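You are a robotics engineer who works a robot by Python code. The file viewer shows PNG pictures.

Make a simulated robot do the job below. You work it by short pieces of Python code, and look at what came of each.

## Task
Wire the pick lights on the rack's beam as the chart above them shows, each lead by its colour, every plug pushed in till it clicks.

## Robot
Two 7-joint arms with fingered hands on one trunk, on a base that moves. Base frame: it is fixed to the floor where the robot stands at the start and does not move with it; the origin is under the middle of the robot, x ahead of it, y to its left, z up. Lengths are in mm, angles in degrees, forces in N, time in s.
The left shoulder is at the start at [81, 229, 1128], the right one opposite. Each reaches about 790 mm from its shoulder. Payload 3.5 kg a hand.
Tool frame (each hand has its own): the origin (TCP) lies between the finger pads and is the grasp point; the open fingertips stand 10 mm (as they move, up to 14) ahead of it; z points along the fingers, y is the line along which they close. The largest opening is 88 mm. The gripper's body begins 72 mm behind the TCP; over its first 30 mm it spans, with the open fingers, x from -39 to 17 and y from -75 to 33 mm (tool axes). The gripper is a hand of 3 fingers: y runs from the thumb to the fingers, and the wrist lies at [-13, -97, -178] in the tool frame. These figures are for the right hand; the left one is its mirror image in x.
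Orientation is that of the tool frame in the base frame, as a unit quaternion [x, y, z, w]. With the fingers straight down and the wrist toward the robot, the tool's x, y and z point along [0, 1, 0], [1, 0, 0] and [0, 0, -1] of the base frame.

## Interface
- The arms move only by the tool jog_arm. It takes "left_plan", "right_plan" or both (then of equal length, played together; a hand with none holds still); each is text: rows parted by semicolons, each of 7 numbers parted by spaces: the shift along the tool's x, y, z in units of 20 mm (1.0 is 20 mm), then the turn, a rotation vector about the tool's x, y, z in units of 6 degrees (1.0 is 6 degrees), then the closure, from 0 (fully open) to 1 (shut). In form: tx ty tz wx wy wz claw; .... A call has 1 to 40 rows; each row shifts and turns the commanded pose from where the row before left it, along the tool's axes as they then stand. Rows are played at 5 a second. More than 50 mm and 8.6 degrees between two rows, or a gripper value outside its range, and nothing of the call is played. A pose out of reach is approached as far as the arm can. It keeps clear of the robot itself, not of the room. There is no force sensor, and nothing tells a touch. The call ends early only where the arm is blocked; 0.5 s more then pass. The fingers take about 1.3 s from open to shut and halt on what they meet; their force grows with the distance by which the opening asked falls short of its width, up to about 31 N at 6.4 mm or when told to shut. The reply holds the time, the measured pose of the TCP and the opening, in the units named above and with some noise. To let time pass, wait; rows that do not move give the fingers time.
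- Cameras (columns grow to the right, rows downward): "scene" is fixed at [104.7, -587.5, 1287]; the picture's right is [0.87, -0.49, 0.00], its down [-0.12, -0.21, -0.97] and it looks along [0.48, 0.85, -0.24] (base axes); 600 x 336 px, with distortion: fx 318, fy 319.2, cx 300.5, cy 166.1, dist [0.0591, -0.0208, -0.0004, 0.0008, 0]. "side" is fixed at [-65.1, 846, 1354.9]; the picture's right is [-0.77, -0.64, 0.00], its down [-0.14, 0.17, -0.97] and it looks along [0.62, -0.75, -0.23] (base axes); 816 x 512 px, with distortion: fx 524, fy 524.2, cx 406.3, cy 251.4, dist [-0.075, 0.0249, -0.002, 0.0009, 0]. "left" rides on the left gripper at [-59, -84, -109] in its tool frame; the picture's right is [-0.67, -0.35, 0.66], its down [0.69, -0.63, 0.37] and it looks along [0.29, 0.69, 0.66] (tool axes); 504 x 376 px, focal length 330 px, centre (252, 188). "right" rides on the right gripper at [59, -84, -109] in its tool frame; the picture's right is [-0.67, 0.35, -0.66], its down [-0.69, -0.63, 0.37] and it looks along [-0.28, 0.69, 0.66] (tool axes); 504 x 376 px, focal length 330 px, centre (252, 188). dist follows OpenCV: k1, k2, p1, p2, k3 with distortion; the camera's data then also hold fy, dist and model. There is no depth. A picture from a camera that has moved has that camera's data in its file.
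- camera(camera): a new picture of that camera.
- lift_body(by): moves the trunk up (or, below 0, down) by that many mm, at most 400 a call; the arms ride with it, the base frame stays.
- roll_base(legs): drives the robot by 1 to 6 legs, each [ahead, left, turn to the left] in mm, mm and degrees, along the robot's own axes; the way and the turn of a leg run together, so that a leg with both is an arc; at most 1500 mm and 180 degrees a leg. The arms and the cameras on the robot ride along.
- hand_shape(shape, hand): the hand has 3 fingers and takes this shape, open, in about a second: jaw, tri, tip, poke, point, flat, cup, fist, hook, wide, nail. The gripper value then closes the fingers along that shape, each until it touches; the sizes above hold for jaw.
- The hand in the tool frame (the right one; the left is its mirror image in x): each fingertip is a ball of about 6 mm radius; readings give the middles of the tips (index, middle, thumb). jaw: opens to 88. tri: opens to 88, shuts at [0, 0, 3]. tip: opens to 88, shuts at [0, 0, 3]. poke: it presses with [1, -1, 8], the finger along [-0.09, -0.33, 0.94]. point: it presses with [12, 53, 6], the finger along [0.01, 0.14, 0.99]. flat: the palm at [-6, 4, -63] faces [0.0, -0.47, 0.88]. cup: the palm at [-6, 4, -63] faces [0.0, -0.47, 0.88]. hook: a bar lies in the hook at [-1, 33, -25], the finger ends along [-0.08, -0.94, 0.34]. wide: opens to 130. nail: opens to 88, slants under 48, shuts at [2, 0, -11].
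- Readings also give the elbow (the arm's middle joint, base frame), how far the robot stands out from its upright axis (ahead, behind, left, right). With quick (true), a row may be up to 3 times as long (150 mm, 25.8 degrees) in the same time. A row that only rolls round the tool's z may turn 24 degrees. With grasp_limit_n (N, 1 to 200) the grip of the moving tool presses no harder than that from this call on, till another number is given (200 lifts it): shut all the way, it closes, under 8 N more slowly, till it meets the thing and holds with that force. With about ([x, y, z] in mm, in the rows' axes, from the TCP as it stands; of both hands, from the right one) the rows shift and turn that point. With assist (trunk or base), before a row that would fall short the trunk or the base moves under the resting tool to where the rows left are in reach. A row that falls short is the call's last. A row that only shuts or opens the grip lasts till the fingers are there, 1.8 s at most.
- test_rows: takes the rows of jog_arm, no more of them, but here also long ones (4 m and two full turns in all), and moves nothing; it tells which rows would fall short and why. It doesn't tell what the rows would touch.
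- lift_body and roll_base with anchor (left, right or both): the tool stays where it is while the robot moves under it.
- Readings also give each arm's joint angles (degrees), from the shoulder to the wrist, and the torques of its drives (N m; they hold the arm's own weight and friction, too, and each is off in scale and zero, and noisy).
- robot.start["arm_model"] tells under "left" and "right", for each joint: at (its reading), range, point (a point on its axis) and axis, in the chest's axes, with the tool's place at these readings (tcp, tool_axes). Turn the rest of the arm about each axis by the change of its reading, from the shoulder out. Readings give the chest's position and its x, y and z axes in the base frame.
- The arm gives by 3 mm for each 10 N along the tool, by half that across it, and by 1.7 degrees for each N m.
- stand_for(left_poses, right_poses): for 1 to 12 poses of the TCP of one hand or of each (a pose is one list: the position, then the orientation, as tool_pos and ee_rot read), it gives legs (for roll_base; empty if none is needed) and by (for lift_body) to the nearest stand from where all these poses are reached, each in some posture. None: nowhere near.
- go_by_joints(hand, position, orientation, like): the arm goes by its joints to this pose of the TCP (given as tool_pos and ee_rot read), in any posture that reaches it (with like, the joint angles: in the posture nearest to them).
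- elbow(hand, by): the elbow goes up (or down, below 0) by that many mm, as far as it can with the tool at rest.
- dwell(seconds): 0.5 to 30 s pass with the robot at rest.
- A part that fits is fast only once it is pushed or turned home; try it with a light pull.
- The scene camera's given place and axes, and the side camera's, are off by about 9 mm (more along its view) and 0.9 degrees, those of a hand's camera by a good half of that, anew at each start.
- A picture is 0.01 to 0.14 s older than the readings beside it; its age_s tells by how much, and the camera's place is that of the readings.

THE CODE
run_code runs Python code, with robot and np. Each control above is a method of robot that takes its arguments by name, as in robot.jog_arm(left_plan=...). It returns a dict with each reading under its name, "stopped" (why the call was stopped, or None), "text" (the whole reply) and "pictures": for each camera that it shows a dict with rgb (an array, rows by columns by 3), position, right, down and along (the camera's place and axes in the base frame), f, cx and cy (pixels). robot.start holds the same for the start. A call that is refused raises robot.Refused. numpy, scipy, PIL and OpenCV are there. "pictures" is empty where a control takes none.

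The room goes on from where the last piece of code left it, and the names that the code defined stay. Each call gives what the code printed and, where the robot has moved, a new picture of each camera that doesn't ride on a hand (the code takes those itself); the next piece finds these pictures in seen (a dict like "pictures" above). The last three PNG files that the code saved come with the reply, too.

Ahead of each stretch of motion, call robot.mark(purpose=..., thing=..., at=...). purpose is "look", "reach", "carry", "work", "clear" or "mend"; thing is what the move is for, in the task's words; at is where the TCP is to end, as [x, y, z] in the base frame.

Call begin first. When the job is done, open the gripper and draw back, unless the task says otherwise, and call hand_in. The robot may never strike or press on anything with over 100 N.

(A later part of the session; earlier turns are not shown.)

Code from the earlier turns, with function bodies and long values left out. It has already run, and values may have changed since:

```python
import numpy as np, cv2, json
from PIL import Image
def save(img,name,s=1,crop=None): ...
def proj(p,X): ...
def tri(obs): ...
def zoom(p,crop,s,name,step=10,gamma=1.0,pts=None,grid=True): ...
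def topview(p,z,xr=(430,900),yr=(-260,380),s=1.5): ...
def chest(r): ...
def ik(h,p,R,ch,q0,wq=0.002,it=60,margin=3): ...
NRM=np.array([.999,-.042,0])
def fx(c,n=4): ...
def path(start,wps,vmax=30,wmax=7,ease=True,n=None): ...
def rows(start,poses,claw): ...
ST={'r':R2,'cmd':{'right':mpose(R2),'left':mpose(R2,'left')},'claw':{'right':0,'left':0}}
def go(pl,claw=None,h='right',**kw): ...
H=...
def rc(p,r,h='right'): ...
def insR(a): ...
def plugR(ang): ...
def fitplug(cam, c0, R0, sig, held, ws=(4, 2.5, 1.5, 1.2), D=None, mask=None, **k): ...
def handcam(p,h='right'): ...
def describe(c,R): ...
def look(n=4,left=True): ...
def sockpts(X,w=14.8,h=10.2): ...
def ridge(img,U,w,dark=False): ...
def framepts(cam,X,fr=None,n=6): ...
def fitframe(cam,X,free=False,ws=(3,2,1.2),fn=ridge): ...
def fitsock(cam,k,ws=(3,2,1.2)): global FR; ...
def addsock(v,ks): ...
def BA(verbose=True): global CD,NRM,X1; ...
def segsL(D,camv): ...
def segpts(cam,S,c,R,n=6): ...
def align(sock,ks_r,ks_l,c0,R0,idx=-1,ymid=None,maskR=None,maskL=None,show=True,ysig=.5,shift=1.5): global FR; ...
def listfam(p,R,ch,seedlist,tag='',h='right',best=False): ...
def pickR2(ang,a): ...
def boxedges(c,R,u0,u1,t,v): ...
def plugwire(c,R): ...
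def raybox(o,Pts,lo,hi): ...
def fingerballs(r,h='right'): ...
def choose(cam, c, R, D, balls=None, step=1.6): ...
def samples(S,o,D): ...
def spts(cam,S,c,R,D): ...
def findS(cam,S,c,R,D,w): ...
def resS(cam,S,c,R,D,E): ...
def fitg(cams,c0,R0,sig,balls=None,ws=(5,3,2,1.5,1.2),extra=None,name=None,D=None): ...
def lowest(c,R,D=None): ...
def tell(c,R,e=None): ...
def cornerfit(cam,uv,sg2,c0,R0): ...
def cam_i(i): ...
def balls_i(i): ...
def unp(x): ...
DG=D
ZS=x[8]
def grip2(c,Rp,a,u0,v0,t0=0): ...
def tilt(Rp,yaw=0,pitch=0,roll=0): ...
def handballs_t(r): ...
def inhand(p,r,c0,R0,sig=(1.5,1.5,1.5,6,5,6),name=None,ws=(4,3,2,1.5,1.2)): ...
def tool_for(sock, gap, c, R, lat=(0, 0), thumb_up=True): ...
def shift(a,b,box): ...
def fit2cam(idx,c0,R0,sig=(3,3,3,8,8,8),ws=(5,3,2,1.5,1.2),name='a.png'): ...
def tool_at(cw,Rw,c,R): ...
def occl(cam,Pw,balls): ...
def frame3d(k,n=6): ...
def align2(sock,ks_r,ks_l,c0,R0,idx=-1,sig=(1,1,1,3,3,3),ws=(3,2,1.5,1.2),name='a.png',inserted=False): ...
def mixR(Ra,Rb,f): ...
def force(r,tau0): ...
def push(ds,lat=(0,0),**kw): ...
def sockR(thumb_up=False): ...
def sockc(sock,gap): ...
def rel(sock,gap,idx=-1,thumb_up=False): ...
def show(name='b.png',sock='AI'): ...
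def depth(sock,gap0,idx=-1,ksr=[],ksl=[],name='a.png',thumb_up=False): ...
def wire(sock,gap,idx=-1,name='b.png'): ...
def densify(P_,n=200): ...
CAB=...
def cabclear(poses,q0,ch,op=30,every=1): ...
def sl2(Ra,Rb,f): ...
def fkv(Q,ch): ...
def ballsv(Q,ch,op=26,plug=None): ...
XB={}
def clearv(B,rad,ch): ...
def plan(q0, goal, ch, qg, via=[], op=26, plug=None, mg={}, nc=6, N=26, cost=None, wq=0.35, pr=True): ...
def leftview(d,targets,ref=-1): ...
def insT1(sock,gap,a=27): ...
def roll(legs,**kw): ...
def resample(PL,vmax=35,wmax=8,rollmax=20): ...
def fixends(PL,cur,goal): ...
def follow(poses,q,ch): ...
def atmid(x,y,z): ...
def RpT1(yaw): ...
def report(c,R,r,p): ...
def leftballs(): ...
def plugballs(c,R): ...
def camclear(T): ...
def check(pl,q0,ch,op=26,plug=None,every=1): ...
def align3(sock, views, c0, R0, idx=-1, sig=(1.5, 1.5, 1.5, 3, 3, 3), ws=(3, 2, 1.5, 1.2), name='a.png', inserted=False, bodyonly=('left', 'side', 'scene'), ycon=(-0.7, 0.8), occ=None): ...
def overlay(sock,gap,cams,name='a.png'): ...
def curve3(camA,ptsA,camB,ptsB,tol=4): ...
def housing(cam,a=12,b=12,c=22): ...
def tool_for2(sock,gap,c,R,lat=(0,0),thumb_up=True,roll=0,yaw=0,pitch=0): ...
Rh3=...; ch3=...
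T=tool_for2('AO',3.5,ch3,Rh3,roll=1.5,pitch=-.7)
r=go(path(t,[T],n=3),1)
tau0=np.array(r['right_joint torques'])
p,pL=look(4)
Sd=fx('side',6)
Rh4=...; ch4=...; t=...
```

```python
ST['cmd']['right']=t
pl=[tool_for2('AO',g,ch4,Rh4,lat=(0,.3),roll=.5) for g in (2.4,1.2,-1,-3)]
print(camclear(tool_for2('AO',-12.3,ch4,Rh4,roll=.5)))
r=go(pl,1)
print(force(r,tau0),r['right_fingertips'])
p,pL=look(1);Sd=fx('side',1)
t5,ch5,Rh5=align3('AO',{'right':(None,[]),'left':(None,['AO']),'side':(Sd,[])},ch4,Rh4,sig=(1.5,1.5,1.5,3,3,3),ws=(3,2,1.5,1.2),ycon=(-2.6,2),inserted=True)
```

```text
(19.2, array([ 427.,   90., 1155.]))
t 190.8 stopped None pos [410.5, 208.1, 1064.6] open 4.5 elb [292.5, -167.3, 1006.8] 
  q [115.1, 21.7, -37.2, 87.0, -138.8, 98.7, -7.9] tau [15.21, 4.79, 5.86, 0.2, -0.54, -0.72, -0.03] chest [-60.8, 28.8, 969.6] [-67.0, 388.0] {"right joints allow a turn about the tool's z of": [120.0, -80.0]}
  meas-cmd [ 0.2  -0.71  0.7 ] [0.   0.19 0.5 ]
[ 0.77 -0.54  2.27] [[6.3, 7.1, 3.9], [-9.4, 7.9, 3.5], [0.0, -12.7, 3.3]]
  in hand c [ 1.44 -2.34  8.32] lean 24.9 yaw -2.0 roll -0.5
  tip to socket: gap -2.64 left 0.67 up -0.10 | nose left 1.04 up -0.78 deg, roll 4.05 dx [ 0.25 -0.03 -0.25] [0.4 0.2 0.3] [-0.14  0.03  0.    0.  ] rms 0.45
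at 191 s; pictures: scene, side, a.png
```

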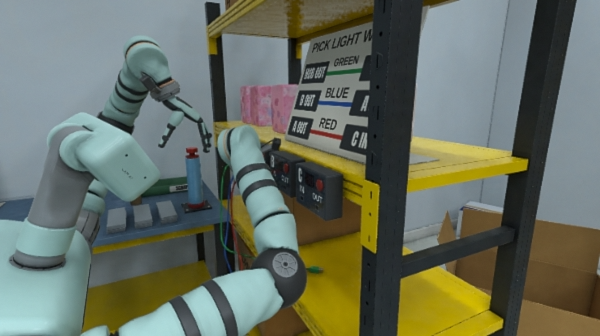

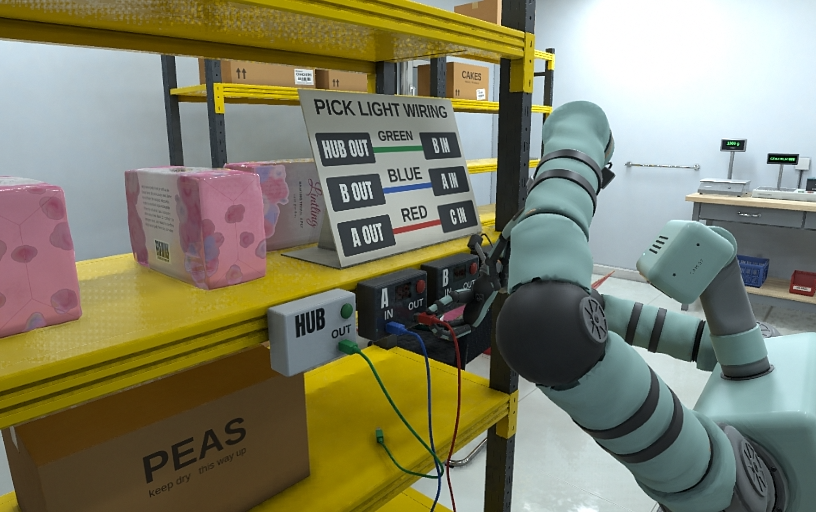

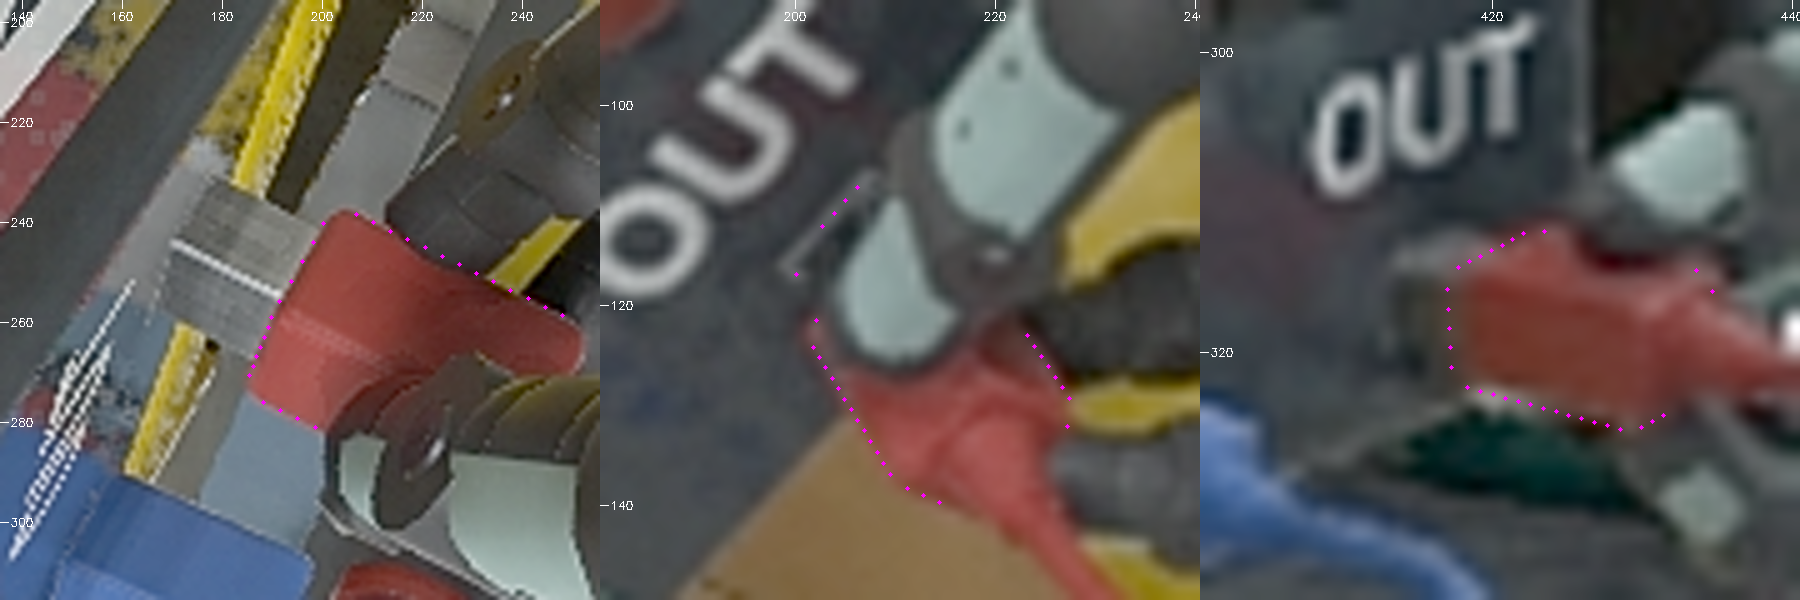

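```python
r=push([2.5,5,7.5],lat=(1,0))
print(force(r,tau0),r['right_fingertips'])
p,pL=look(1);Sd=fx('side',1)
t5,ch5,Rh5=align3('AO',{'right':(None,[]),'left':(None,[]),'side':(Sd,[])},ch5-[1,0,.3],Rh5,sig=(1.5,1.5,1.5,3,3,3),ws=(3,2,1.5,1.2),ycon=(-2.6,2),inserted=True)
```

```text
t 192.5 stopped None pos [415.1, 209.3, 1065.1] open 4.8 elb [296.0, -168.0, 1005.7] 
  q [115.1, 21.5, -37.2, 85.3, -138.2, 98.1, -9.0] tau [14.84, 6.45, 5.99, -1.47, -1.85, -1.5, 0.09] chest [-62.6, 28.1, 968.8] [-67.0, 388.0] {"right joints allow a turn about the tool's z of": [120.0, -80.0]}
  meas-cmd [-2.74 -0.19  1.2 ] [0.05 0.36 0.65]
[7.7  2.25 3.58] [[6.1, 8.3, 3.8], [-8.6, 8.6, 3.7], [0.0, -12.7, 3.3]]
  in hand c [ 0.63 -1.72  8.25] lean 23.3 yaw -3.0 roll 0.6
  tip to socket: gap -6.44 left 1.04 up 0.45 | nose left -0.43 up 0.11 deg, roll 2.95 dx [ 0.2   0.45 -0.09] [ 0.19 -0.05  0.09] [-0.12  0.    0.    0.  ] rms 0.4
at 193 s; pictures: scene, side, a.png
```

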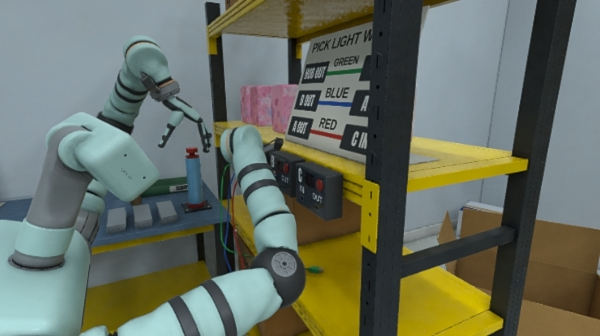

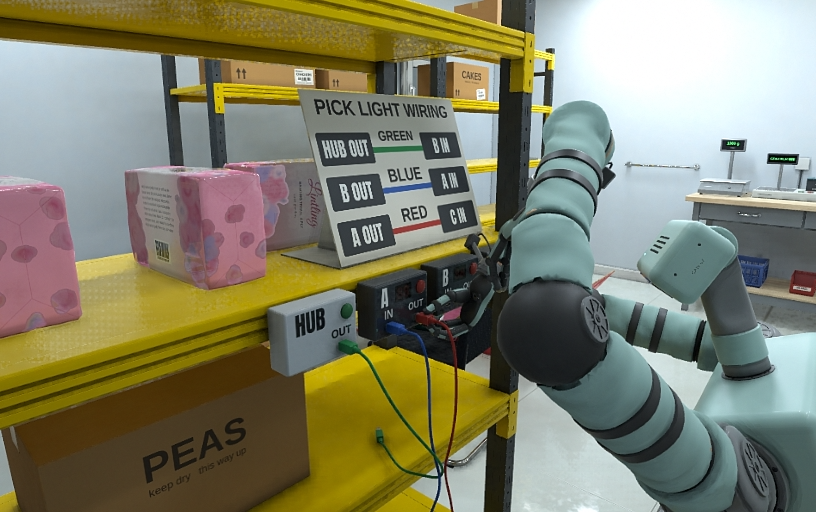

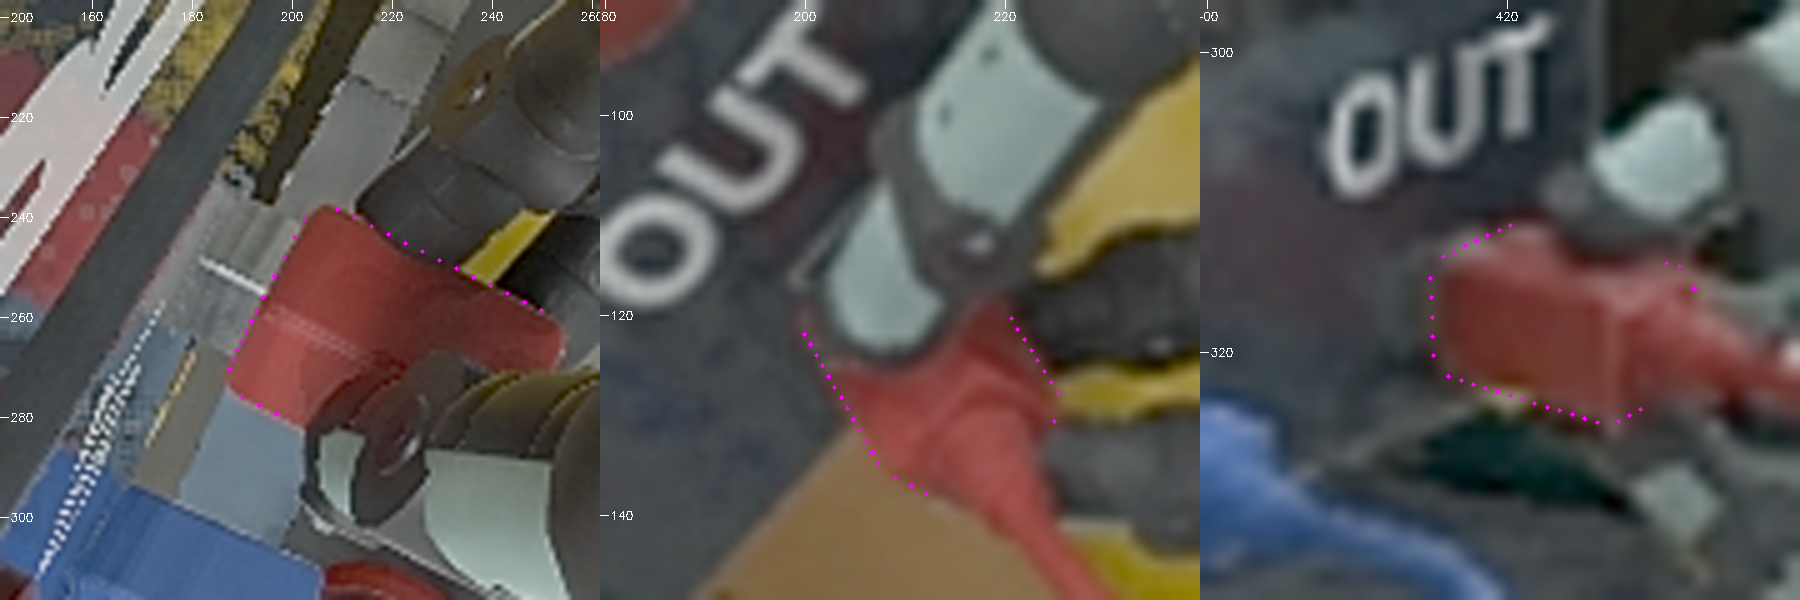

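```python
r=push([3,6,9,11],lat=(1,-.5),grasp_limit_n=23)
print(force(r,tau0),r['right_fingertips'])
p,pL=look(1);Sd=fx('side',3)
overlay('AO',-12.3,[(Sd,15),(rc(pL,r,'left'),25),(rc(p,r),60)])
```

```text
t 193.7 stopped None pos [423.1, 207.9, 1064.4] open 3.6 elb [296.5, -166.0, 1004.1] 
  q [115.2, 21.3, -37.3, 83.1, -137.5, 97.2, -10.7] tau [13.8, 7.4, 6.31, -3.29, -2.67, -2.27, 0.13] chest [-64.9, 29.2, 969.3] [-67.0, 388.0] {"right joints allow a turn about the tool's z of": [130.0, -80.0]}
  meas-cmd [-5.77 -2.13  1.  ] [-0.03  0.38  0.83]
[13.48  5.7   4.41] [[6.1, 8.3, 3.8], [-11.4, 8.9, 2.7], [-2.4, -12.7, 2.6]]
at 194 s; pictures: scene, side, a.png
```

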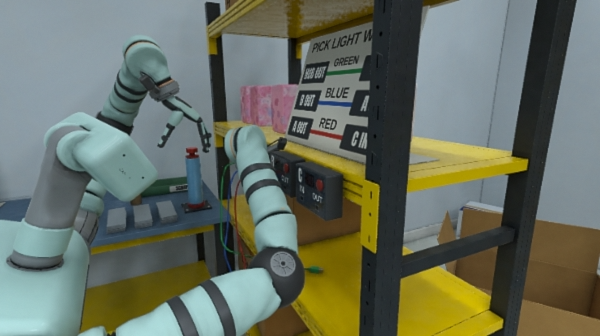

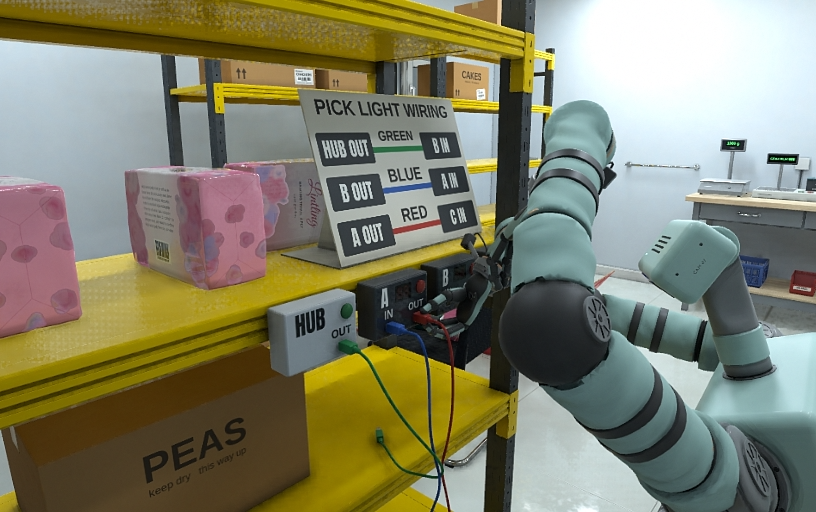

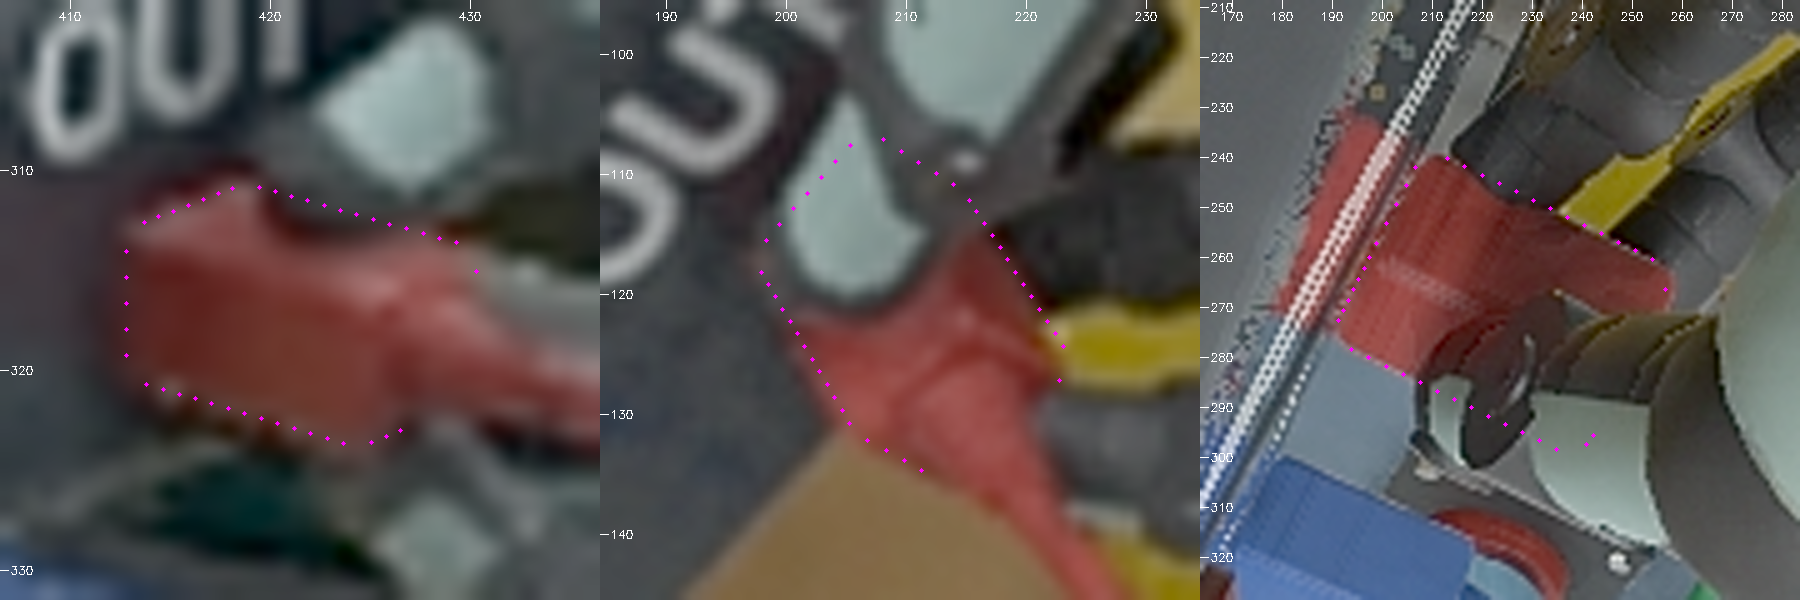

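```python
cur=ST['cmd']['right'];Sd0=Sd
robot.mark(purpose='work',thing='light pull on the red plug in A OUT',at=(cur[0]-NRM*13).round().tolist())
r=push([-5,-10,-13.5],lat=(-1.5,0))
print(force(r,tau0),r['right_fingertips'])
p,pL=look(2);Sd=fx('side',4);S=fx('scene',4)
print(shift(Sd0,Sd,(409,309,418,323)))
overlay('AO',-12.3,[(Sd,15),(rc(pL,r,'left'),25),(rc(p,r),60)])
save(pL['rgb'],'b.png',2);save(S['rgb'],'c.png',4,(190,130,400,336))
```

```text
t 194.9 stopped None pos [419.3, 209.9, 1064.6] open 3.0 elb [295.7, -165.7, 1005.0] 
  q [115.3, 21.7, -37.5, 85.5, -138.4, 97.8, -8.4] tau [16.07, 0.66, 5.19, 2.93, 1.24, 0.02, -0.23] chest [-60.7, 28.7, 969.3] [-67.0, 388.0] {"right joints allow a turn about the tool's z of": [120.0, -80.0]}
  meas-cmd [3.98 0.8  1.2 ] [0.14 0.07 0.26]
[-8.08  0.21  0.08] [[5.7, 6.9, 4.5], [-12.0, 7.9, 3.3], [0.5, -13.2, 2.4]]
[-0.1  -0.08]
at 195 s; pictures: scene, side, a.png, b.png, c.png
```

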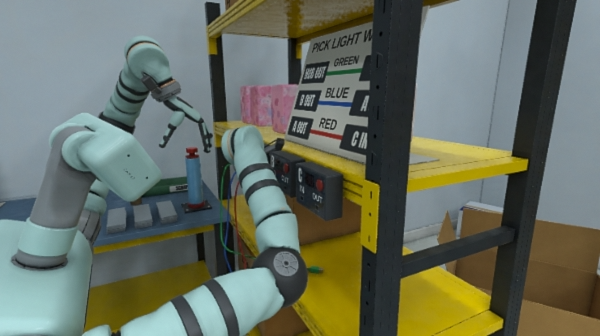

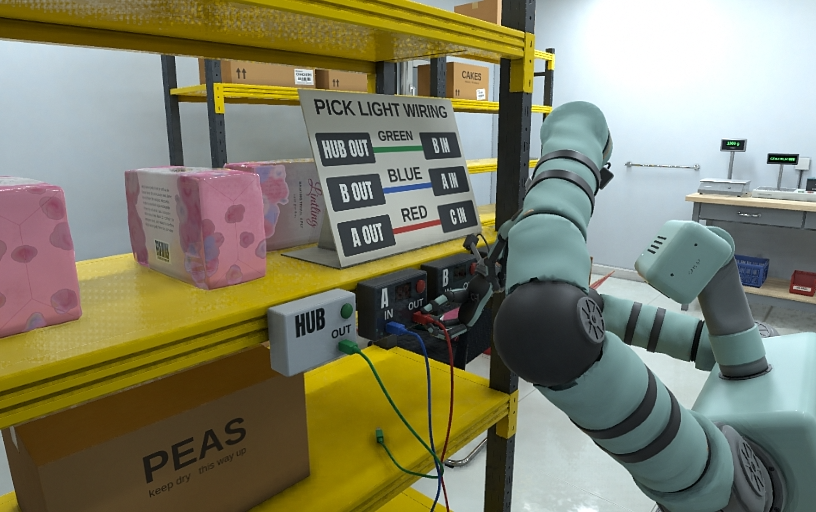

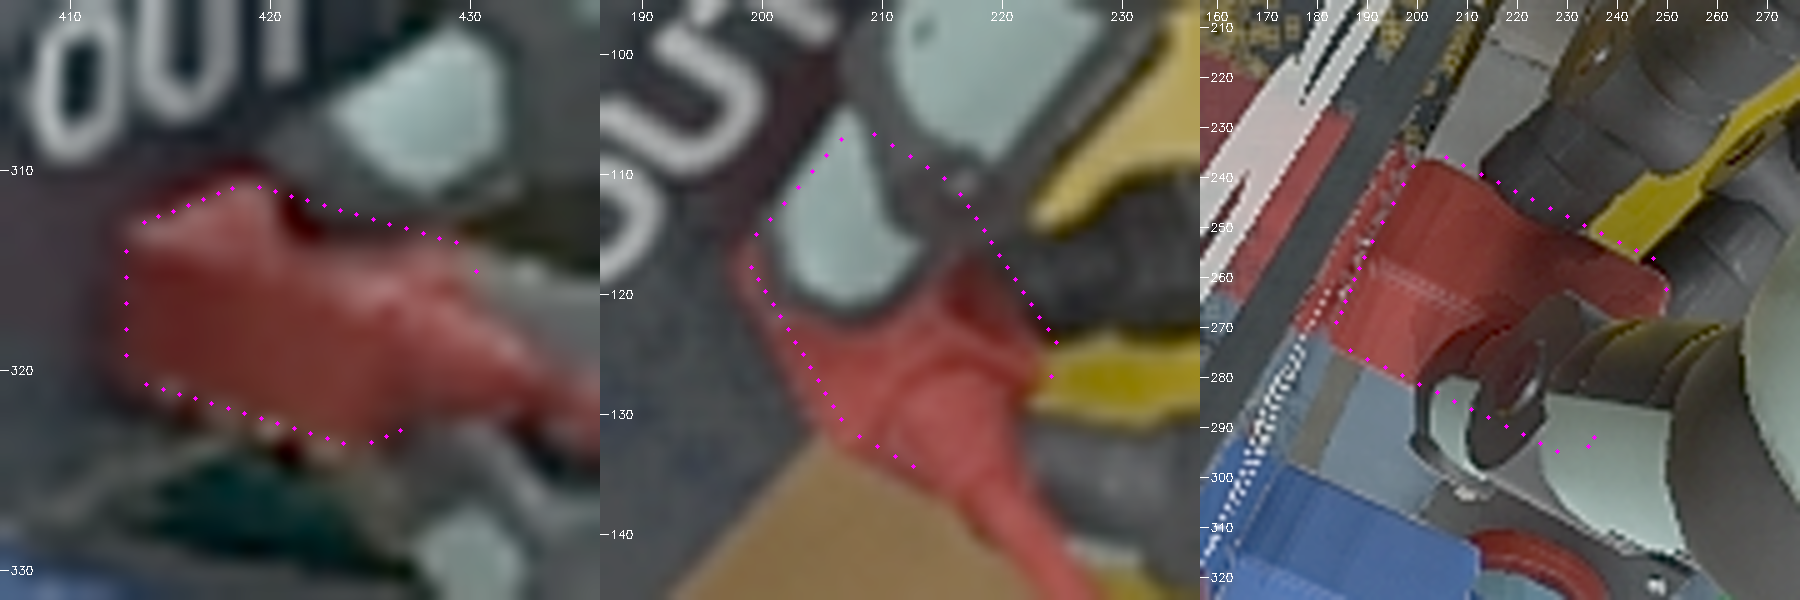

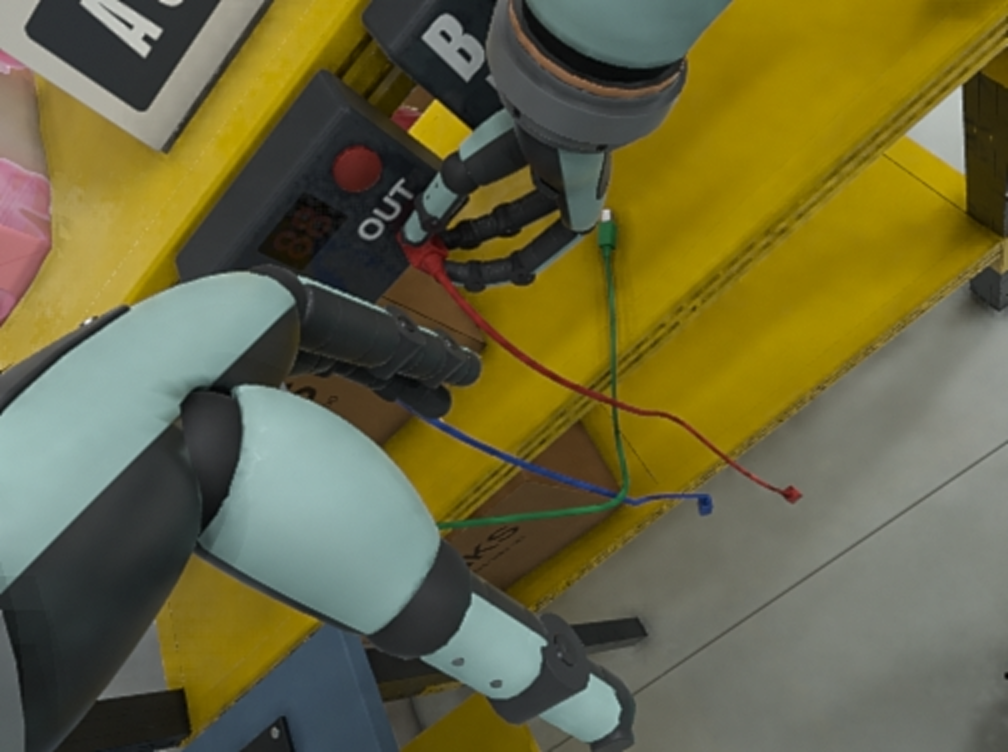

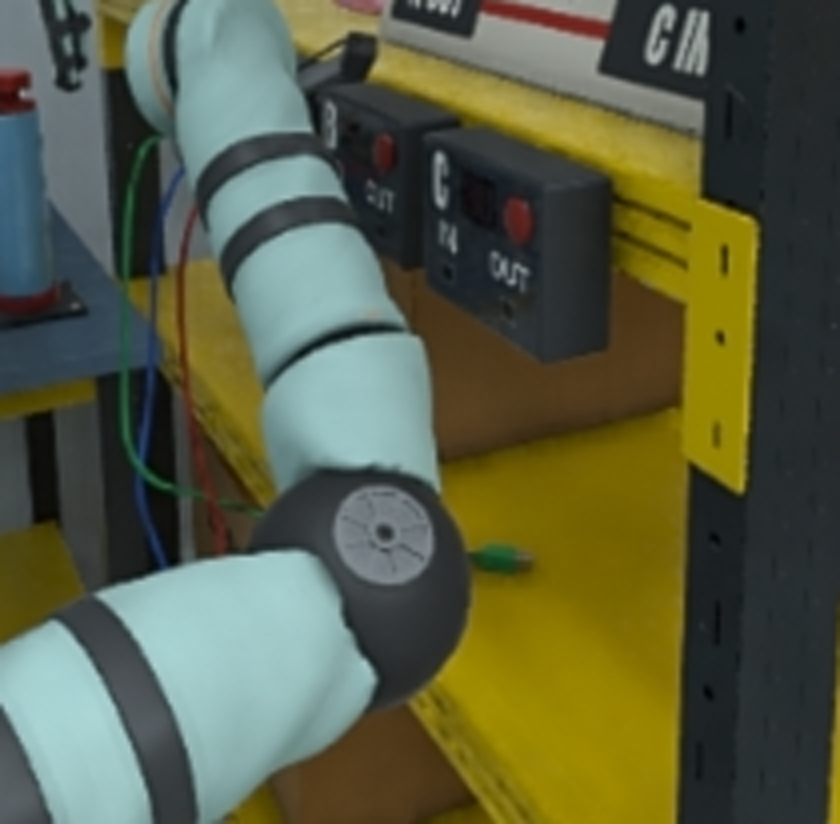

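```python
camL=rc(pL,r,'left');ch=chest(r)
print(tri([(S,(314.5,269.5)),(Sd,(379.5,437)),(camL,(303,117.5))]))
cg2,Rg2,e=fitg([camL,Sd,S],tri([(S,(314.5,269.5)),(Sd,(379.5,437)),(camL,(303,117.5))])[0],plugR(-35),np.array([4,4,1,12,5,20]),ws=(1.5,1.5,1.2,1.2),name='a.png',extra=lambda c,R:[(lowest(c,R)-ZS)/.5]);tell(cg2,Rg2,e)
Image.fromarray(topview(camL,761,(440,660),(60,280),4)).save('b.png')
def RpT2(yaw): 
    R_=RpT1(yaw).copy();R_[:,1]*=-1;return R_
SEEDS=[[90,25,-35,60,-135,77,110],[90,25,-35,60,-135,77,165],[105,25,-75,65,-125,50,-165],[90,25,-60,60,-100,70,160],[90,30,-50,70,20,-70,-20],[90,30,-50,70,40,-70,80],[90,30,-50,70,20,-70,-100]]
for yw in (-40,-30,-20,-10,0):
    for a in (22,):
        listfam(*grip2(cg2,RpT2(yw),a,-6.3,.3),ch,SEEDS,'T2 yaw %d a %d'%(yw,a))
```

```text
(array([576.34, 159.27, 758.96]), [0.7, 1.4, 1.2])
  c [575.54 159.2  760.4 ] yaw -40.9 pitch 0.0 roll 1.1 low 752.6 0.22839117583971946
T2 yaw -40 a 22 2 [ 107.    5.  -61.   40. -150.   67.  166.] sc 12 units 67 elb [279. -93. 931.] ok elbow z (917, 931)
T2 yaw -40 a 22 15 [112.   7. -74.  40.  76. -62.  25.] sc 60 units 64 elb [282. -95. 949.] ok elbow z (879, 1022)
T2 yaw -40 a 22 13 [112.   7. -75.  40.  77. -61.  25.] sc 61 units 63 elb [282. -95. 951.] ok elbow z (879, 1009)
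T2 yaw -30 a 22 11 [ 107.    9.  -62.   43. -140.   62.  156.] sc 32 units 67 elb [ 285. -110.  931.] ok elbow z (902, 1028)
T2 yaw -30 a 22 15 [107.   9. -63.  43.  74. -62.   9.] sc 64 units 67 elb [ 285. -111.  932.] ok elbow z (872, 1027)
T2 yaw -30 a 22 13 [107.   9. -63.  43.  74. -62.   9.] sc 64 units 67 elb [ 285. -111.  932.] ok elbow z (872, 1012)
T2 yaw -20 a 22 12 [ 106.   10.  -60.   43. -130.   60.  141.] sc 62 units 67 elb [ 287. -120.  928.] ok elbow z (890, 1024)
T2 yaw -20 a 22 16 [107.  11. -64.  43.  84. -58.  -7.] sc 67 units 67 elb [ 289. -121.  934.] ok elbow z (872, 1024)
T2 yaw -20 a 22 14 [106.  11. -62.  43.  83. -59.  -7.] sc 67 units 67 elb [ 288. -120.  931.] ok elbow z (872, 1008)
T2 yaw -10 a 22 12 [ 106.   11.  -59.   39. -120.   59.  124.] sc 67 units 68 elb [ 288. -121.  929.] ok elbow z (895, 1015)
T2 yaw -10 a 22 15 [107.  12. -65.  39.  97. -57. -25.] sc 66 units 66 elb [ 290. -123.  937.] ok elbow z (880, 1002)
T2 yaw 0 a 22 13 [109.  10. -67.  32. -98.  58. 104.] sc 60 units 63 elb [ 288. -114.  944.] ok elbow z (905, 999)
T2 yaw 0 a 22 1 [ 128.    5. -144.   31. -152.  -44.  -76.] sc 7 units 39 elb [ 274.  -79. 1004.] ok elbow z (1004, 1004)
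T2 yaw 0 a 22 18 [109.  10. -65.  32. 111. -59. -45.] sc 60 units 64 elb [ 287. -114.  941.] ok elbow z (900, 981)
at 195 s; pictures: b.png
```

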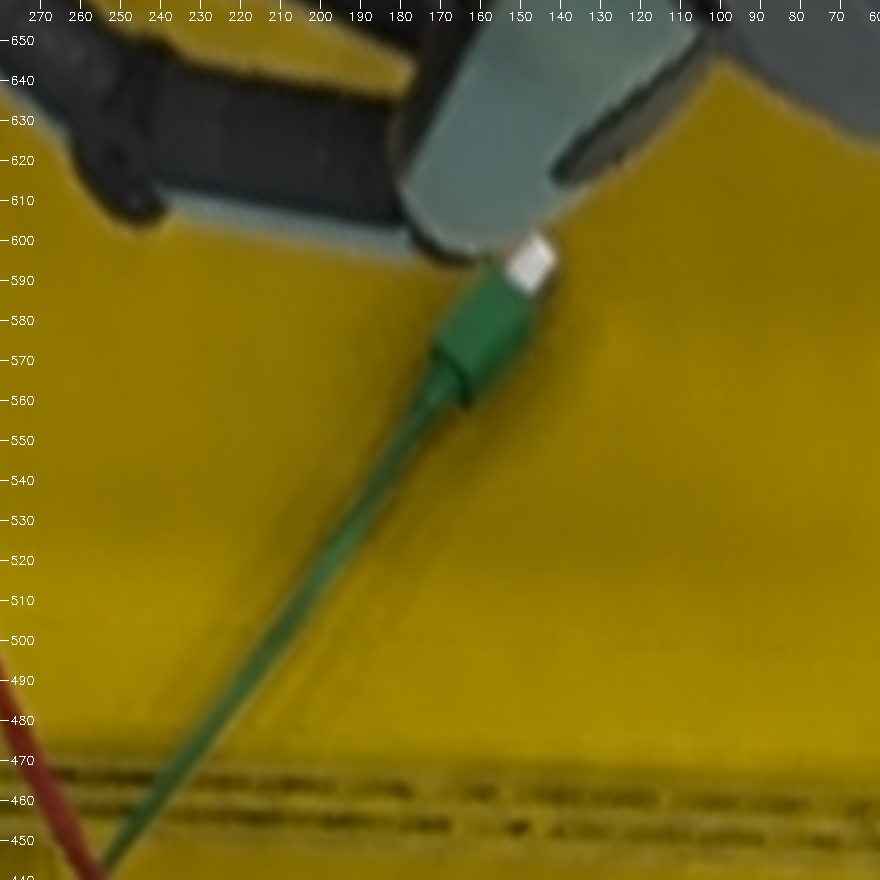

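```python
rL=np.array([(440,275),(480,322),(530,362),(590,393),(640,412),(675,418),(720,455),(760,482),(793,494)])/2-.25
curve3(Sd,[(441,323),(448,338),(452,365),(452,400),(450,430),(443,455),(442,480),(446,505)],camL,rL)
gL=np.array([(440,526),(520,519),(600,510),(622,498),(622,460),(614,400),(612,320),(608,255)])/2-.25
curve3(Sd,[(392,404),(410,428),(430,452),(441,466),(436,476),(420,475),(402,469),(390,456)],camL,gL)
ob=[h for h in H if len(h)>2 and h[2] is not None and h[1]['time']==166.3]
print([ (i,h[1]['time']) for i,h in enumerate(H) if i>48])
```

```text
(441, 323) [[385.0, 218.0, 1065.0]]
(448, 338) [[370.0, 220.0, 1045.0]]
(452, 365) [[360.0, 222.0, 1003.0]]
(452, 400) [[359.0, 222.0, 943.0], [358.0, 222.0, 943.0]]
(450, 430) [[362.0, 221.0, 888.0]]
(443, 455) [[374.0, 223.0, 837.0]]
(442, 480) [[378.0, 219.0, 784.0]]
(446, 505) [[368.0, 221.0, 739.0]]
(392, 404) []
(410, 428) [[352.0, 337.0, 951.0], [471.0, 190.0, 835.0]]
(430, 452) [[339.0, 307.0, 901.0], [386.0, 243.0, 848.0]]
(441, 466) [[332.0, 288.0, 870.0], [348.0, 265.0, 851.0]]
(436, 476) [[338.0, 292.0, 853.0], [353.0, 271.0, 834.0]]
(420, 475) [[350.0, 316.0, 862.0], [396.0, 257.0, 808.0]]
(402, 469) [[364.0, 340.0, 880.0], [453.0, 234.0, 781.0]]
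(390, 456) [[372.0, 358.0, 908.0], [372.0, 358.0, 908.0], [509.0, 203.0, 766.0]]
[(49, 154.4), (50, 160.8), (51, 160.8), (52, 162.4), (53, 163.3), (54, 164.8), (55, 164.8), (56, 165.9), (57, 170.9), (58, 174.9), (59, 176.1), (60, 177.8), (61, 177.8), (62, 179.1), (63, 183.7), (64, 188.2), (65, 188.2), (66, 188.2), (67, 188.2), (68, 190.8), (69, 192.5), (70, 193.7), (71, 194.9)]
at 195 s; pictures: none, as the robot has not moved
```

```python
CAB['red']=densify([(437,215,1065),(400,216.5,1065),(385,218,1062),(370,220,1045),(360,222,1003),(358,222,943),(362,221,888),(374,223,837),(378,219,784),(368,221,739),(365,220,650),(365,220,540)],120)
CAB['green']=densify([(444,375,1065),(406,377,1065),(384,381,1056),(372,376,1035),(352,337,951),(339,307,901),(334,284,860),(353,271,834),(396,257,808),(453,234,781),(509,203,766),(560,171,760)],120)
r=ST['r'];cur=ST['cmd']['right'];ch=chest(r);q0=r['right_joint angles'];XB['left']=leftballs()
gp=grip2(cg2+[0,0,.9],RpT2(-34),22,-6.3,.3);hov=(gp[0]+[-4,0,30],gp[1])
W1=(cur[0]-cur[1][:,2]*28,cur[1]);q1,_=ik('right',*W1,ch,q0)
Q,PL=plan(q1,hov,ch,[105,9,-60,45,-140,62,156],via=[[100,30,-30,110,-140,110,30],[85,30,-30,105,-140,100,110]],mg={'units':38,'lower':25,'blue':30,'green':22,'red':28,'post':60},nc=7,N=30)
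```

```text
0 [ 403.  184. 1066.] z [ 0.45  0.89 -0.08] y [-0.05 -0.06 -1.  ] [ 113.   26.  -37.   93. -138.  100.   -6.] elb [ 301. -190. 1000.] [('units', 3), ('red', 26)]
2 [ 398.  178. 1044.] z [ 0.6   0.8  -0.06] y [-0.14  0.03 -0.99] [ 111.   27.  -40.  100. -143.   99.   12.] elb [ 302. -197.  990.] [('units', 15), ('red', 30)]
4 [ 399.  176. 1020.] z [ 0.72  0.7  -0.06] y [-0.22  0.14 -0.97] [ 110.   27.  -43.  103. -147.   97.   28.] elb [ 303. -199.  981.] [('units', 25), ('red', 40)]
6 [404. 175. 998.] z [ 0.81  0.58 -0.08] y [-0.28  0.26 -0.92] [ 109.   27.  -46.  104. -150.   95.   43.] elb [ 303. -200.  975.] [('units', 33), ('red', 43)]
8 [414. 174. 976.] z [ 0.88  0.47 -0.12] y [-0.32  0.39 -0.86] [ 109.   27.  -50.  104. -152.   92.   57.] elb [ 303. -199.  971.] [('red', 39), ('units', 41)]
10 [427. 173. 955.] z [ 0.92  0.35 -0.17] y [-0.34  0.51 -0.79] [ 108.   27.  -53.  102. -153.   89.   70.] elb [ 303. -198.  968.] [('red', 32), ('units', 51)]
12 [442. 172. 934.] z [ 0.94  0.24 -0.24] y [-0.34  0.63 -0.7 ] [ 108.   26.  -55.   99. -154.   86.   82.] elb [ 303. -196.  964.] [('red', 31), ('units', 50)]
14 [458. 171. 913.] z [ 0.94  0.13 -0.32] y [-0.31  0.74 -0.6 ] [ 108.   25.  -58.   95. -154.   83.   94.] elb [ 302. -192.  960.] [('red', 28), ('units', 51)]
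16 [472. 171. 892.] z [ 0.91  0.04 -0.4 ] y [-0.25  0.83 -0.5 ] [ 108.   24.  -60.   91. -154.   80.  105.] elb [ 302. -187.  958.] [('red', 31), ('units', 48)]
18 [487. 171. 870.] z [ 0.87 -0.05 -0.49] y [-0.17  0.9  -0.4 ] [ 108.   23.  -63.   87. -154.   77.  117.] elb [ 301. -180.  955.] [('red', 39), ('units', 43)]
20 [501. 171. 850.] z [ 0.81 -0.13 -0.57] y [-0.06  0.95 -0.29] [ 108.   21.  -65.   82. -154.   74.  128.] elb [ 300. -171.  951.] [('units', 39), ('red', 53)]
22 [515. 171. 831.] z [ 0.73 -0.19 -0.66] y [ 0.07  0.98 -0.2 ] [ 107.   19.  -65.   76. -154.   72.  138.] elb [ 299. -161.  945.] [('units', 38), ('green', 51)]
24 [530. 170. 816.] z [ 0.63 -0.22 -0.74] y [ 0.21  0.97 -0.12] [ 107.   17.  -64.   69. -154.   71.  146.] elb [ 296. -149.  939.] [('units', 38), ('green', 38)]
26 [545. 168. 804.] z [ 0.52 -0.24 -0.82] y [ 0.35  0.93 -0.05] [ 106.   14.  -62.   61. -153.   71.  152.] elb [ 292. -135.  934.] [('green', 30), ('lower', 37)]
28 [559. 165. 797.] z [ 0.38 -0.23 -0.9 ] y [ 0.49  0.87 -0.01] [ 107.   10.  -58.   51. -151.   71.  156.] elb [ 288. -118.  934.] [('green', 27), ('lower', 30)]
cost 1322 len 335 turn 170 [ 107.    8.  -56.   45. -149.   70.  157.] {'units': 3, 'upper': 35, 'lower': 29, 'green': 27, 'red': 26}
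at 195 s; pictures: none, as the robot has not moved
```

```python
W1b=(cur[0]-cur[1][:,2]*28-NRM*3,cur[1])
pl0=[cur,(cur[0]*.6+W1b[0]*.4,cur[1]),W1b]
pl1=resample(fixends(PL,W1b,hov),vmax=32,wmax=8);print(len(pl1))
check(pl1,q1,ch,26,every=3)
tr=robot.test_rows(right_plan=rows(cur,pl0+pl1,.7))['text'];print(tr)
if 'every row is in reach' in tr:
    robot.mark(purpose='clear',thing='red plug in A OUT',at=W1b[0].round().tolist())
    r=go(pl0,.7)
    robot.mark(purpose='reach',thing='second green plug on the shelf',at=gp[0].round().tolist())
    r=go(pl1[:12],.7)
    Qf,d,el=follow(pl1[12:],r['right_joint angles'],chest(r));print(d,el[::4].round(),Qf[-1].round())
    if r['stopped'] is None and min(d['units'],d['post'],d['upper'])>25:
        r=go(pl1[12:],.7)
        p,pL=look(3);save(p['rgb'],'a.png',2)
```

```text
23
0 [ 398.  182. 1058.] [ 112.   26.  -37.   96. -141.  101.   -0.] e0 elb [ 302. -191.  994.] [('units', 8), ('red', 27), ('upper', 43)]
3 [ 397.  176. 1013.] [ 106.   22.  -39.  104. -156.  104.   27.] e0 elb [ 302. -184.  955.] [('units', 29), ('red', 39), ('upper', 69)]
6 [416. 174. 969.] [ 102.   20.  -42.  103. -164.  102.   50.] e0 elb [ 298. -176.  927.] [('red', 36), ('units', 46), ('blue', 93)]
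9 [447. 171. 925.] [ 101.   20.  -47.   98. -164.   94.   76.] e0 elb [ 297. -177.  921.] [('red', 29), ('units', 51), ('blue', 86)]
12 [478. 171. 881.] [ 100.   19.  -51.   89. -164.   87.  101.] e0 elb [ 296. -170.  915.] [('red', 33), ('units', 48), ('blue', 86)]
15 [508. 171. 839.] [ 100.   16.  -54.   78. -164.   81.  124.] e0 elb [ 293. -157.  910.] [('units', 38), ('green', 58), ('red', 62)]
18 [537. 169. 809.] [ 101.   11.  -52.   65. -164.   77.  141.] e0 elb [ 287. -134.  906.] [('green', 34), ('units', 38), ('lower', 41)]
21 [563. 164. 795.] [ 103.    6.  -45.   48. -162.   76.  150.] e0 elb [ 280. -104.  915.] [('green', 27), ('lower', 29), ('units', 37)]
22 [566. 163. 794.] [ 104.    5.  -44.   45. -162.   75.  151.] e0 elb [ 279. -100.  918.] [('green', 28), ('lower', 29), ('units', 36)]
every row is in reach
right fingertips at the last pose, as now bent (base frame): [[567.0, 172.0, 789.0], [581.0, 164.0, 797.0], [560.0, 153.0, 792.0]]
t 197.0 stopped None pos [399.8, 183.5, 1066.2] open 27.2 elb [298.0, -192.6, 1001.8] 
  q [113.6, 25.8, -36.6, 93.2, -137.5, 100.2, -6.2] tau [13.38, 3.6, 5.04, -0.1, -0.1, -0.32, -0.09] chest [-62.5, 27.8, 968.8] [-67.0, 388.0] {"right joints allow a turn about the tool's z of": [130.0, -80.0]}
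  meas-cmd [ 0.07 -0.8   0.68] [0.14 0.08 0.58]
t 199.7 stopped None pos [468.0, 172.1, 895.5] open 27.1 elb [298.6, -190.4, 967.3] 
  q [108.5, 25.1, -60.4, 92.4, -152.9, 79.5, 104.1] tau [13.75, 3.33, 6.22, 0.7, -0.27, -0.28, -0.04] chest [-62.7, 28.1, 969.1] [-67.0, 388.0] {"right joints allow a turn about the tool's z of": [20.0, -60.0]}
  meas-cmd [-0.36  1.2  -0.08] [0.44 0.27 0.22]
{'units': 36, 'upper': 74, 'lower': 29, 'post': 96, 'peas': 106, 'chart': 121, 'top': 425, 'trunk': 118, 'head': 153, 'neck': 191, 'blue': 86, 'green': 27, 'red': 33, 'left': 123} [[ 299. -181.  950.]
 [ 289. -150.  910.]
 [ 280. -112.  910.]] [ 104.    4.  -43.   44. -162.   75.  151.]
t 202.2 stopped None pos [567.5, 164.8, 795.0] open 27.1 elb [282.3, -108.9, 940.9] 
  q [108.6, 9.0, -57.9, 45.2, -146.4, 69.8, 157.8] tau [16.0, 4.06, 3.59, 1.67, -0.14, -0.39, 0.05] chest [-62.5, 28.4, 969.0] [-67.0, 388.0] {"right joints allow a turn about the tool's z of": [10.0, -20.0]}
  meas-cmd [1.18 2.07 0.62] [0.11 0.29 0.37]
at 202 s; pictures: scene, side, a.png
```

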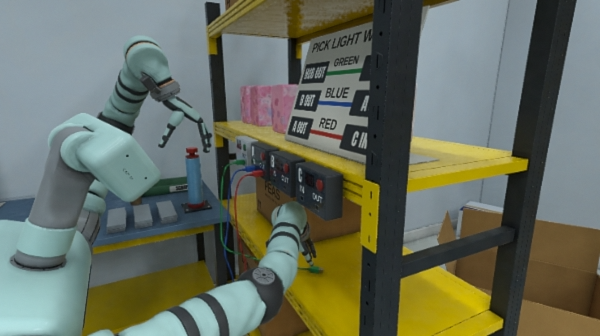

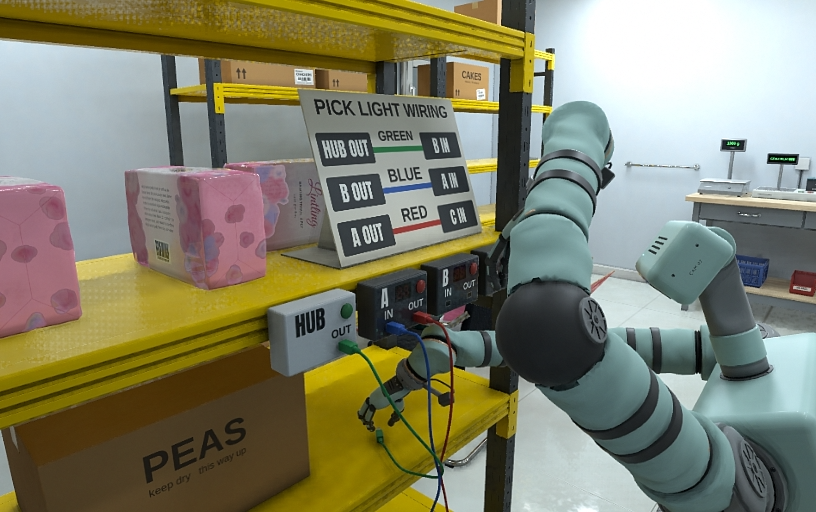

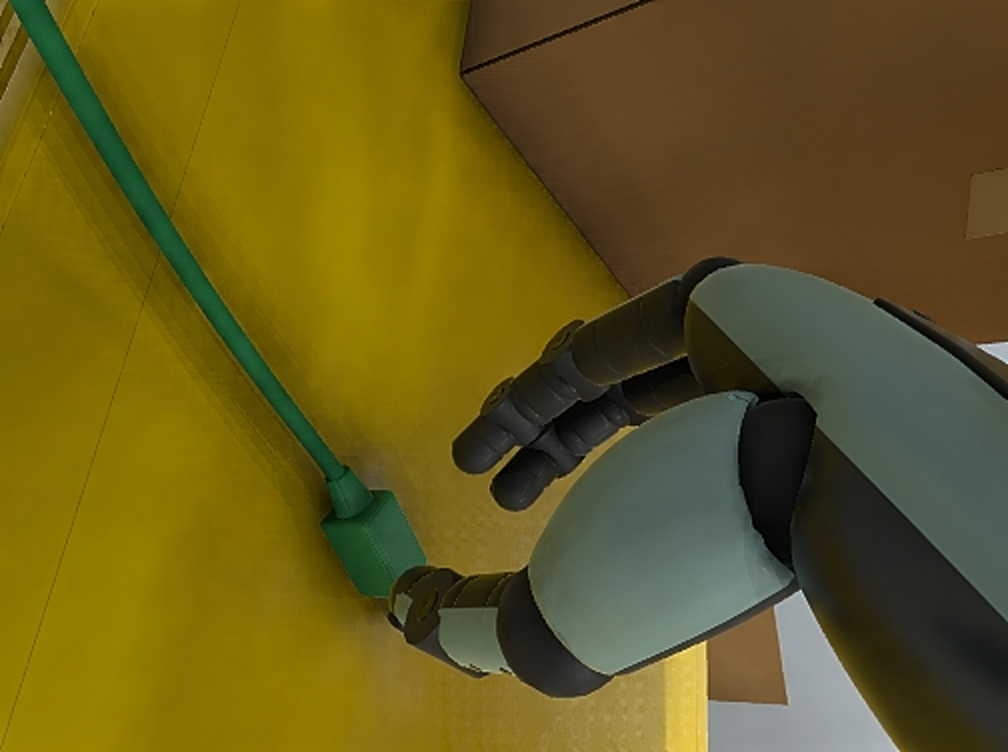

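```python
cam=rc(p,r);S=fx('scene',4);Sd=fx('side',4);B=balls_i(-1)
for rl,nm in ((0,'a.png'),(90,'b.png')):
    c_,R_,e=fitg([cam,Sd,S],cg2+[0,0,.9-rl/90],tilt(None,-37,0,rl),np.array([4,4,1.5,8,5,8]),balls=B,name=nm,ws=(5,3,2,1.5,1.2),extra=lambda c,R:[(lowest(c,R)-ZS)/.4]);tell(c_,R_,e)
    if rl==0: cA,RA=c_,R_
    else: cF,RF=c_,R_
zoom(p,(145,220,235,310),10,'c.png',gamma=.6)
```

```text
c [575.04 159.75 761.25] yaw -41.0 pitch 0.3 roll 0.7 low 753.4 0.25209534624061614
  c [575.37 160.07 760.72] yaw -39.5 pitch -0.3 roll 85.5 low 753.5 0.41007230762772345
at 202 s; pictures: c.png
```

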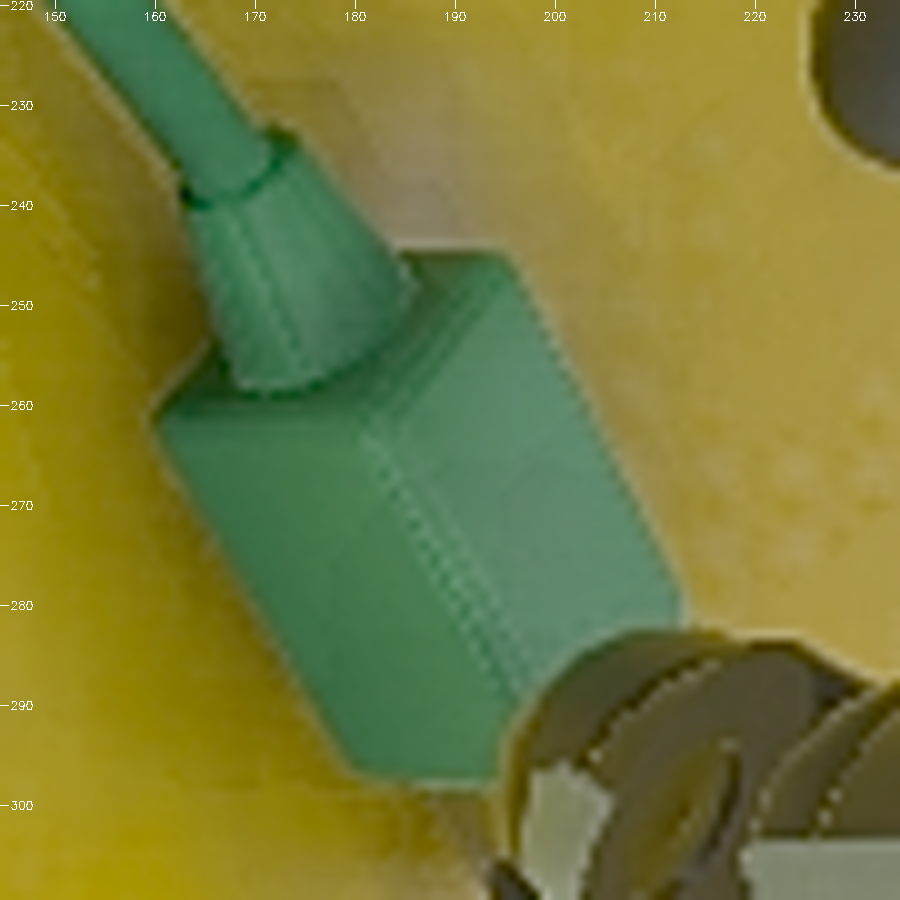

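```python
def wirepts(c,R): return np.vstack([boxedges(c,R,-DG[0]/2,DG[0]/2,DG[1]/2-.35,DG[2]/2-.35),boxedges(c,R,DG[0]/2,DG[0]/2+DG[6],DG[3]/2,DG[4]/2)])
u=proj(S,cA)[0].round().astype(int)
Image.fromarray(np.vstack([np.hstack([zoom(p,(150,230,225,315),7,None,gamma=.6,pts=proj(cam,wirepts(c_,R_)[::2]))[:595],zoom(S,(u[0]-12,u[1]-10,u[0]+14,u[1]+10),30,None,gamma=.7,pts=proj(S,wirepts(c_,R_)[::3]))[:595]]) for c_,R_ in ((cA,RA),(cF,RF))])).save('a.png')
```

```text
at 202 s; pictures: a.png
```

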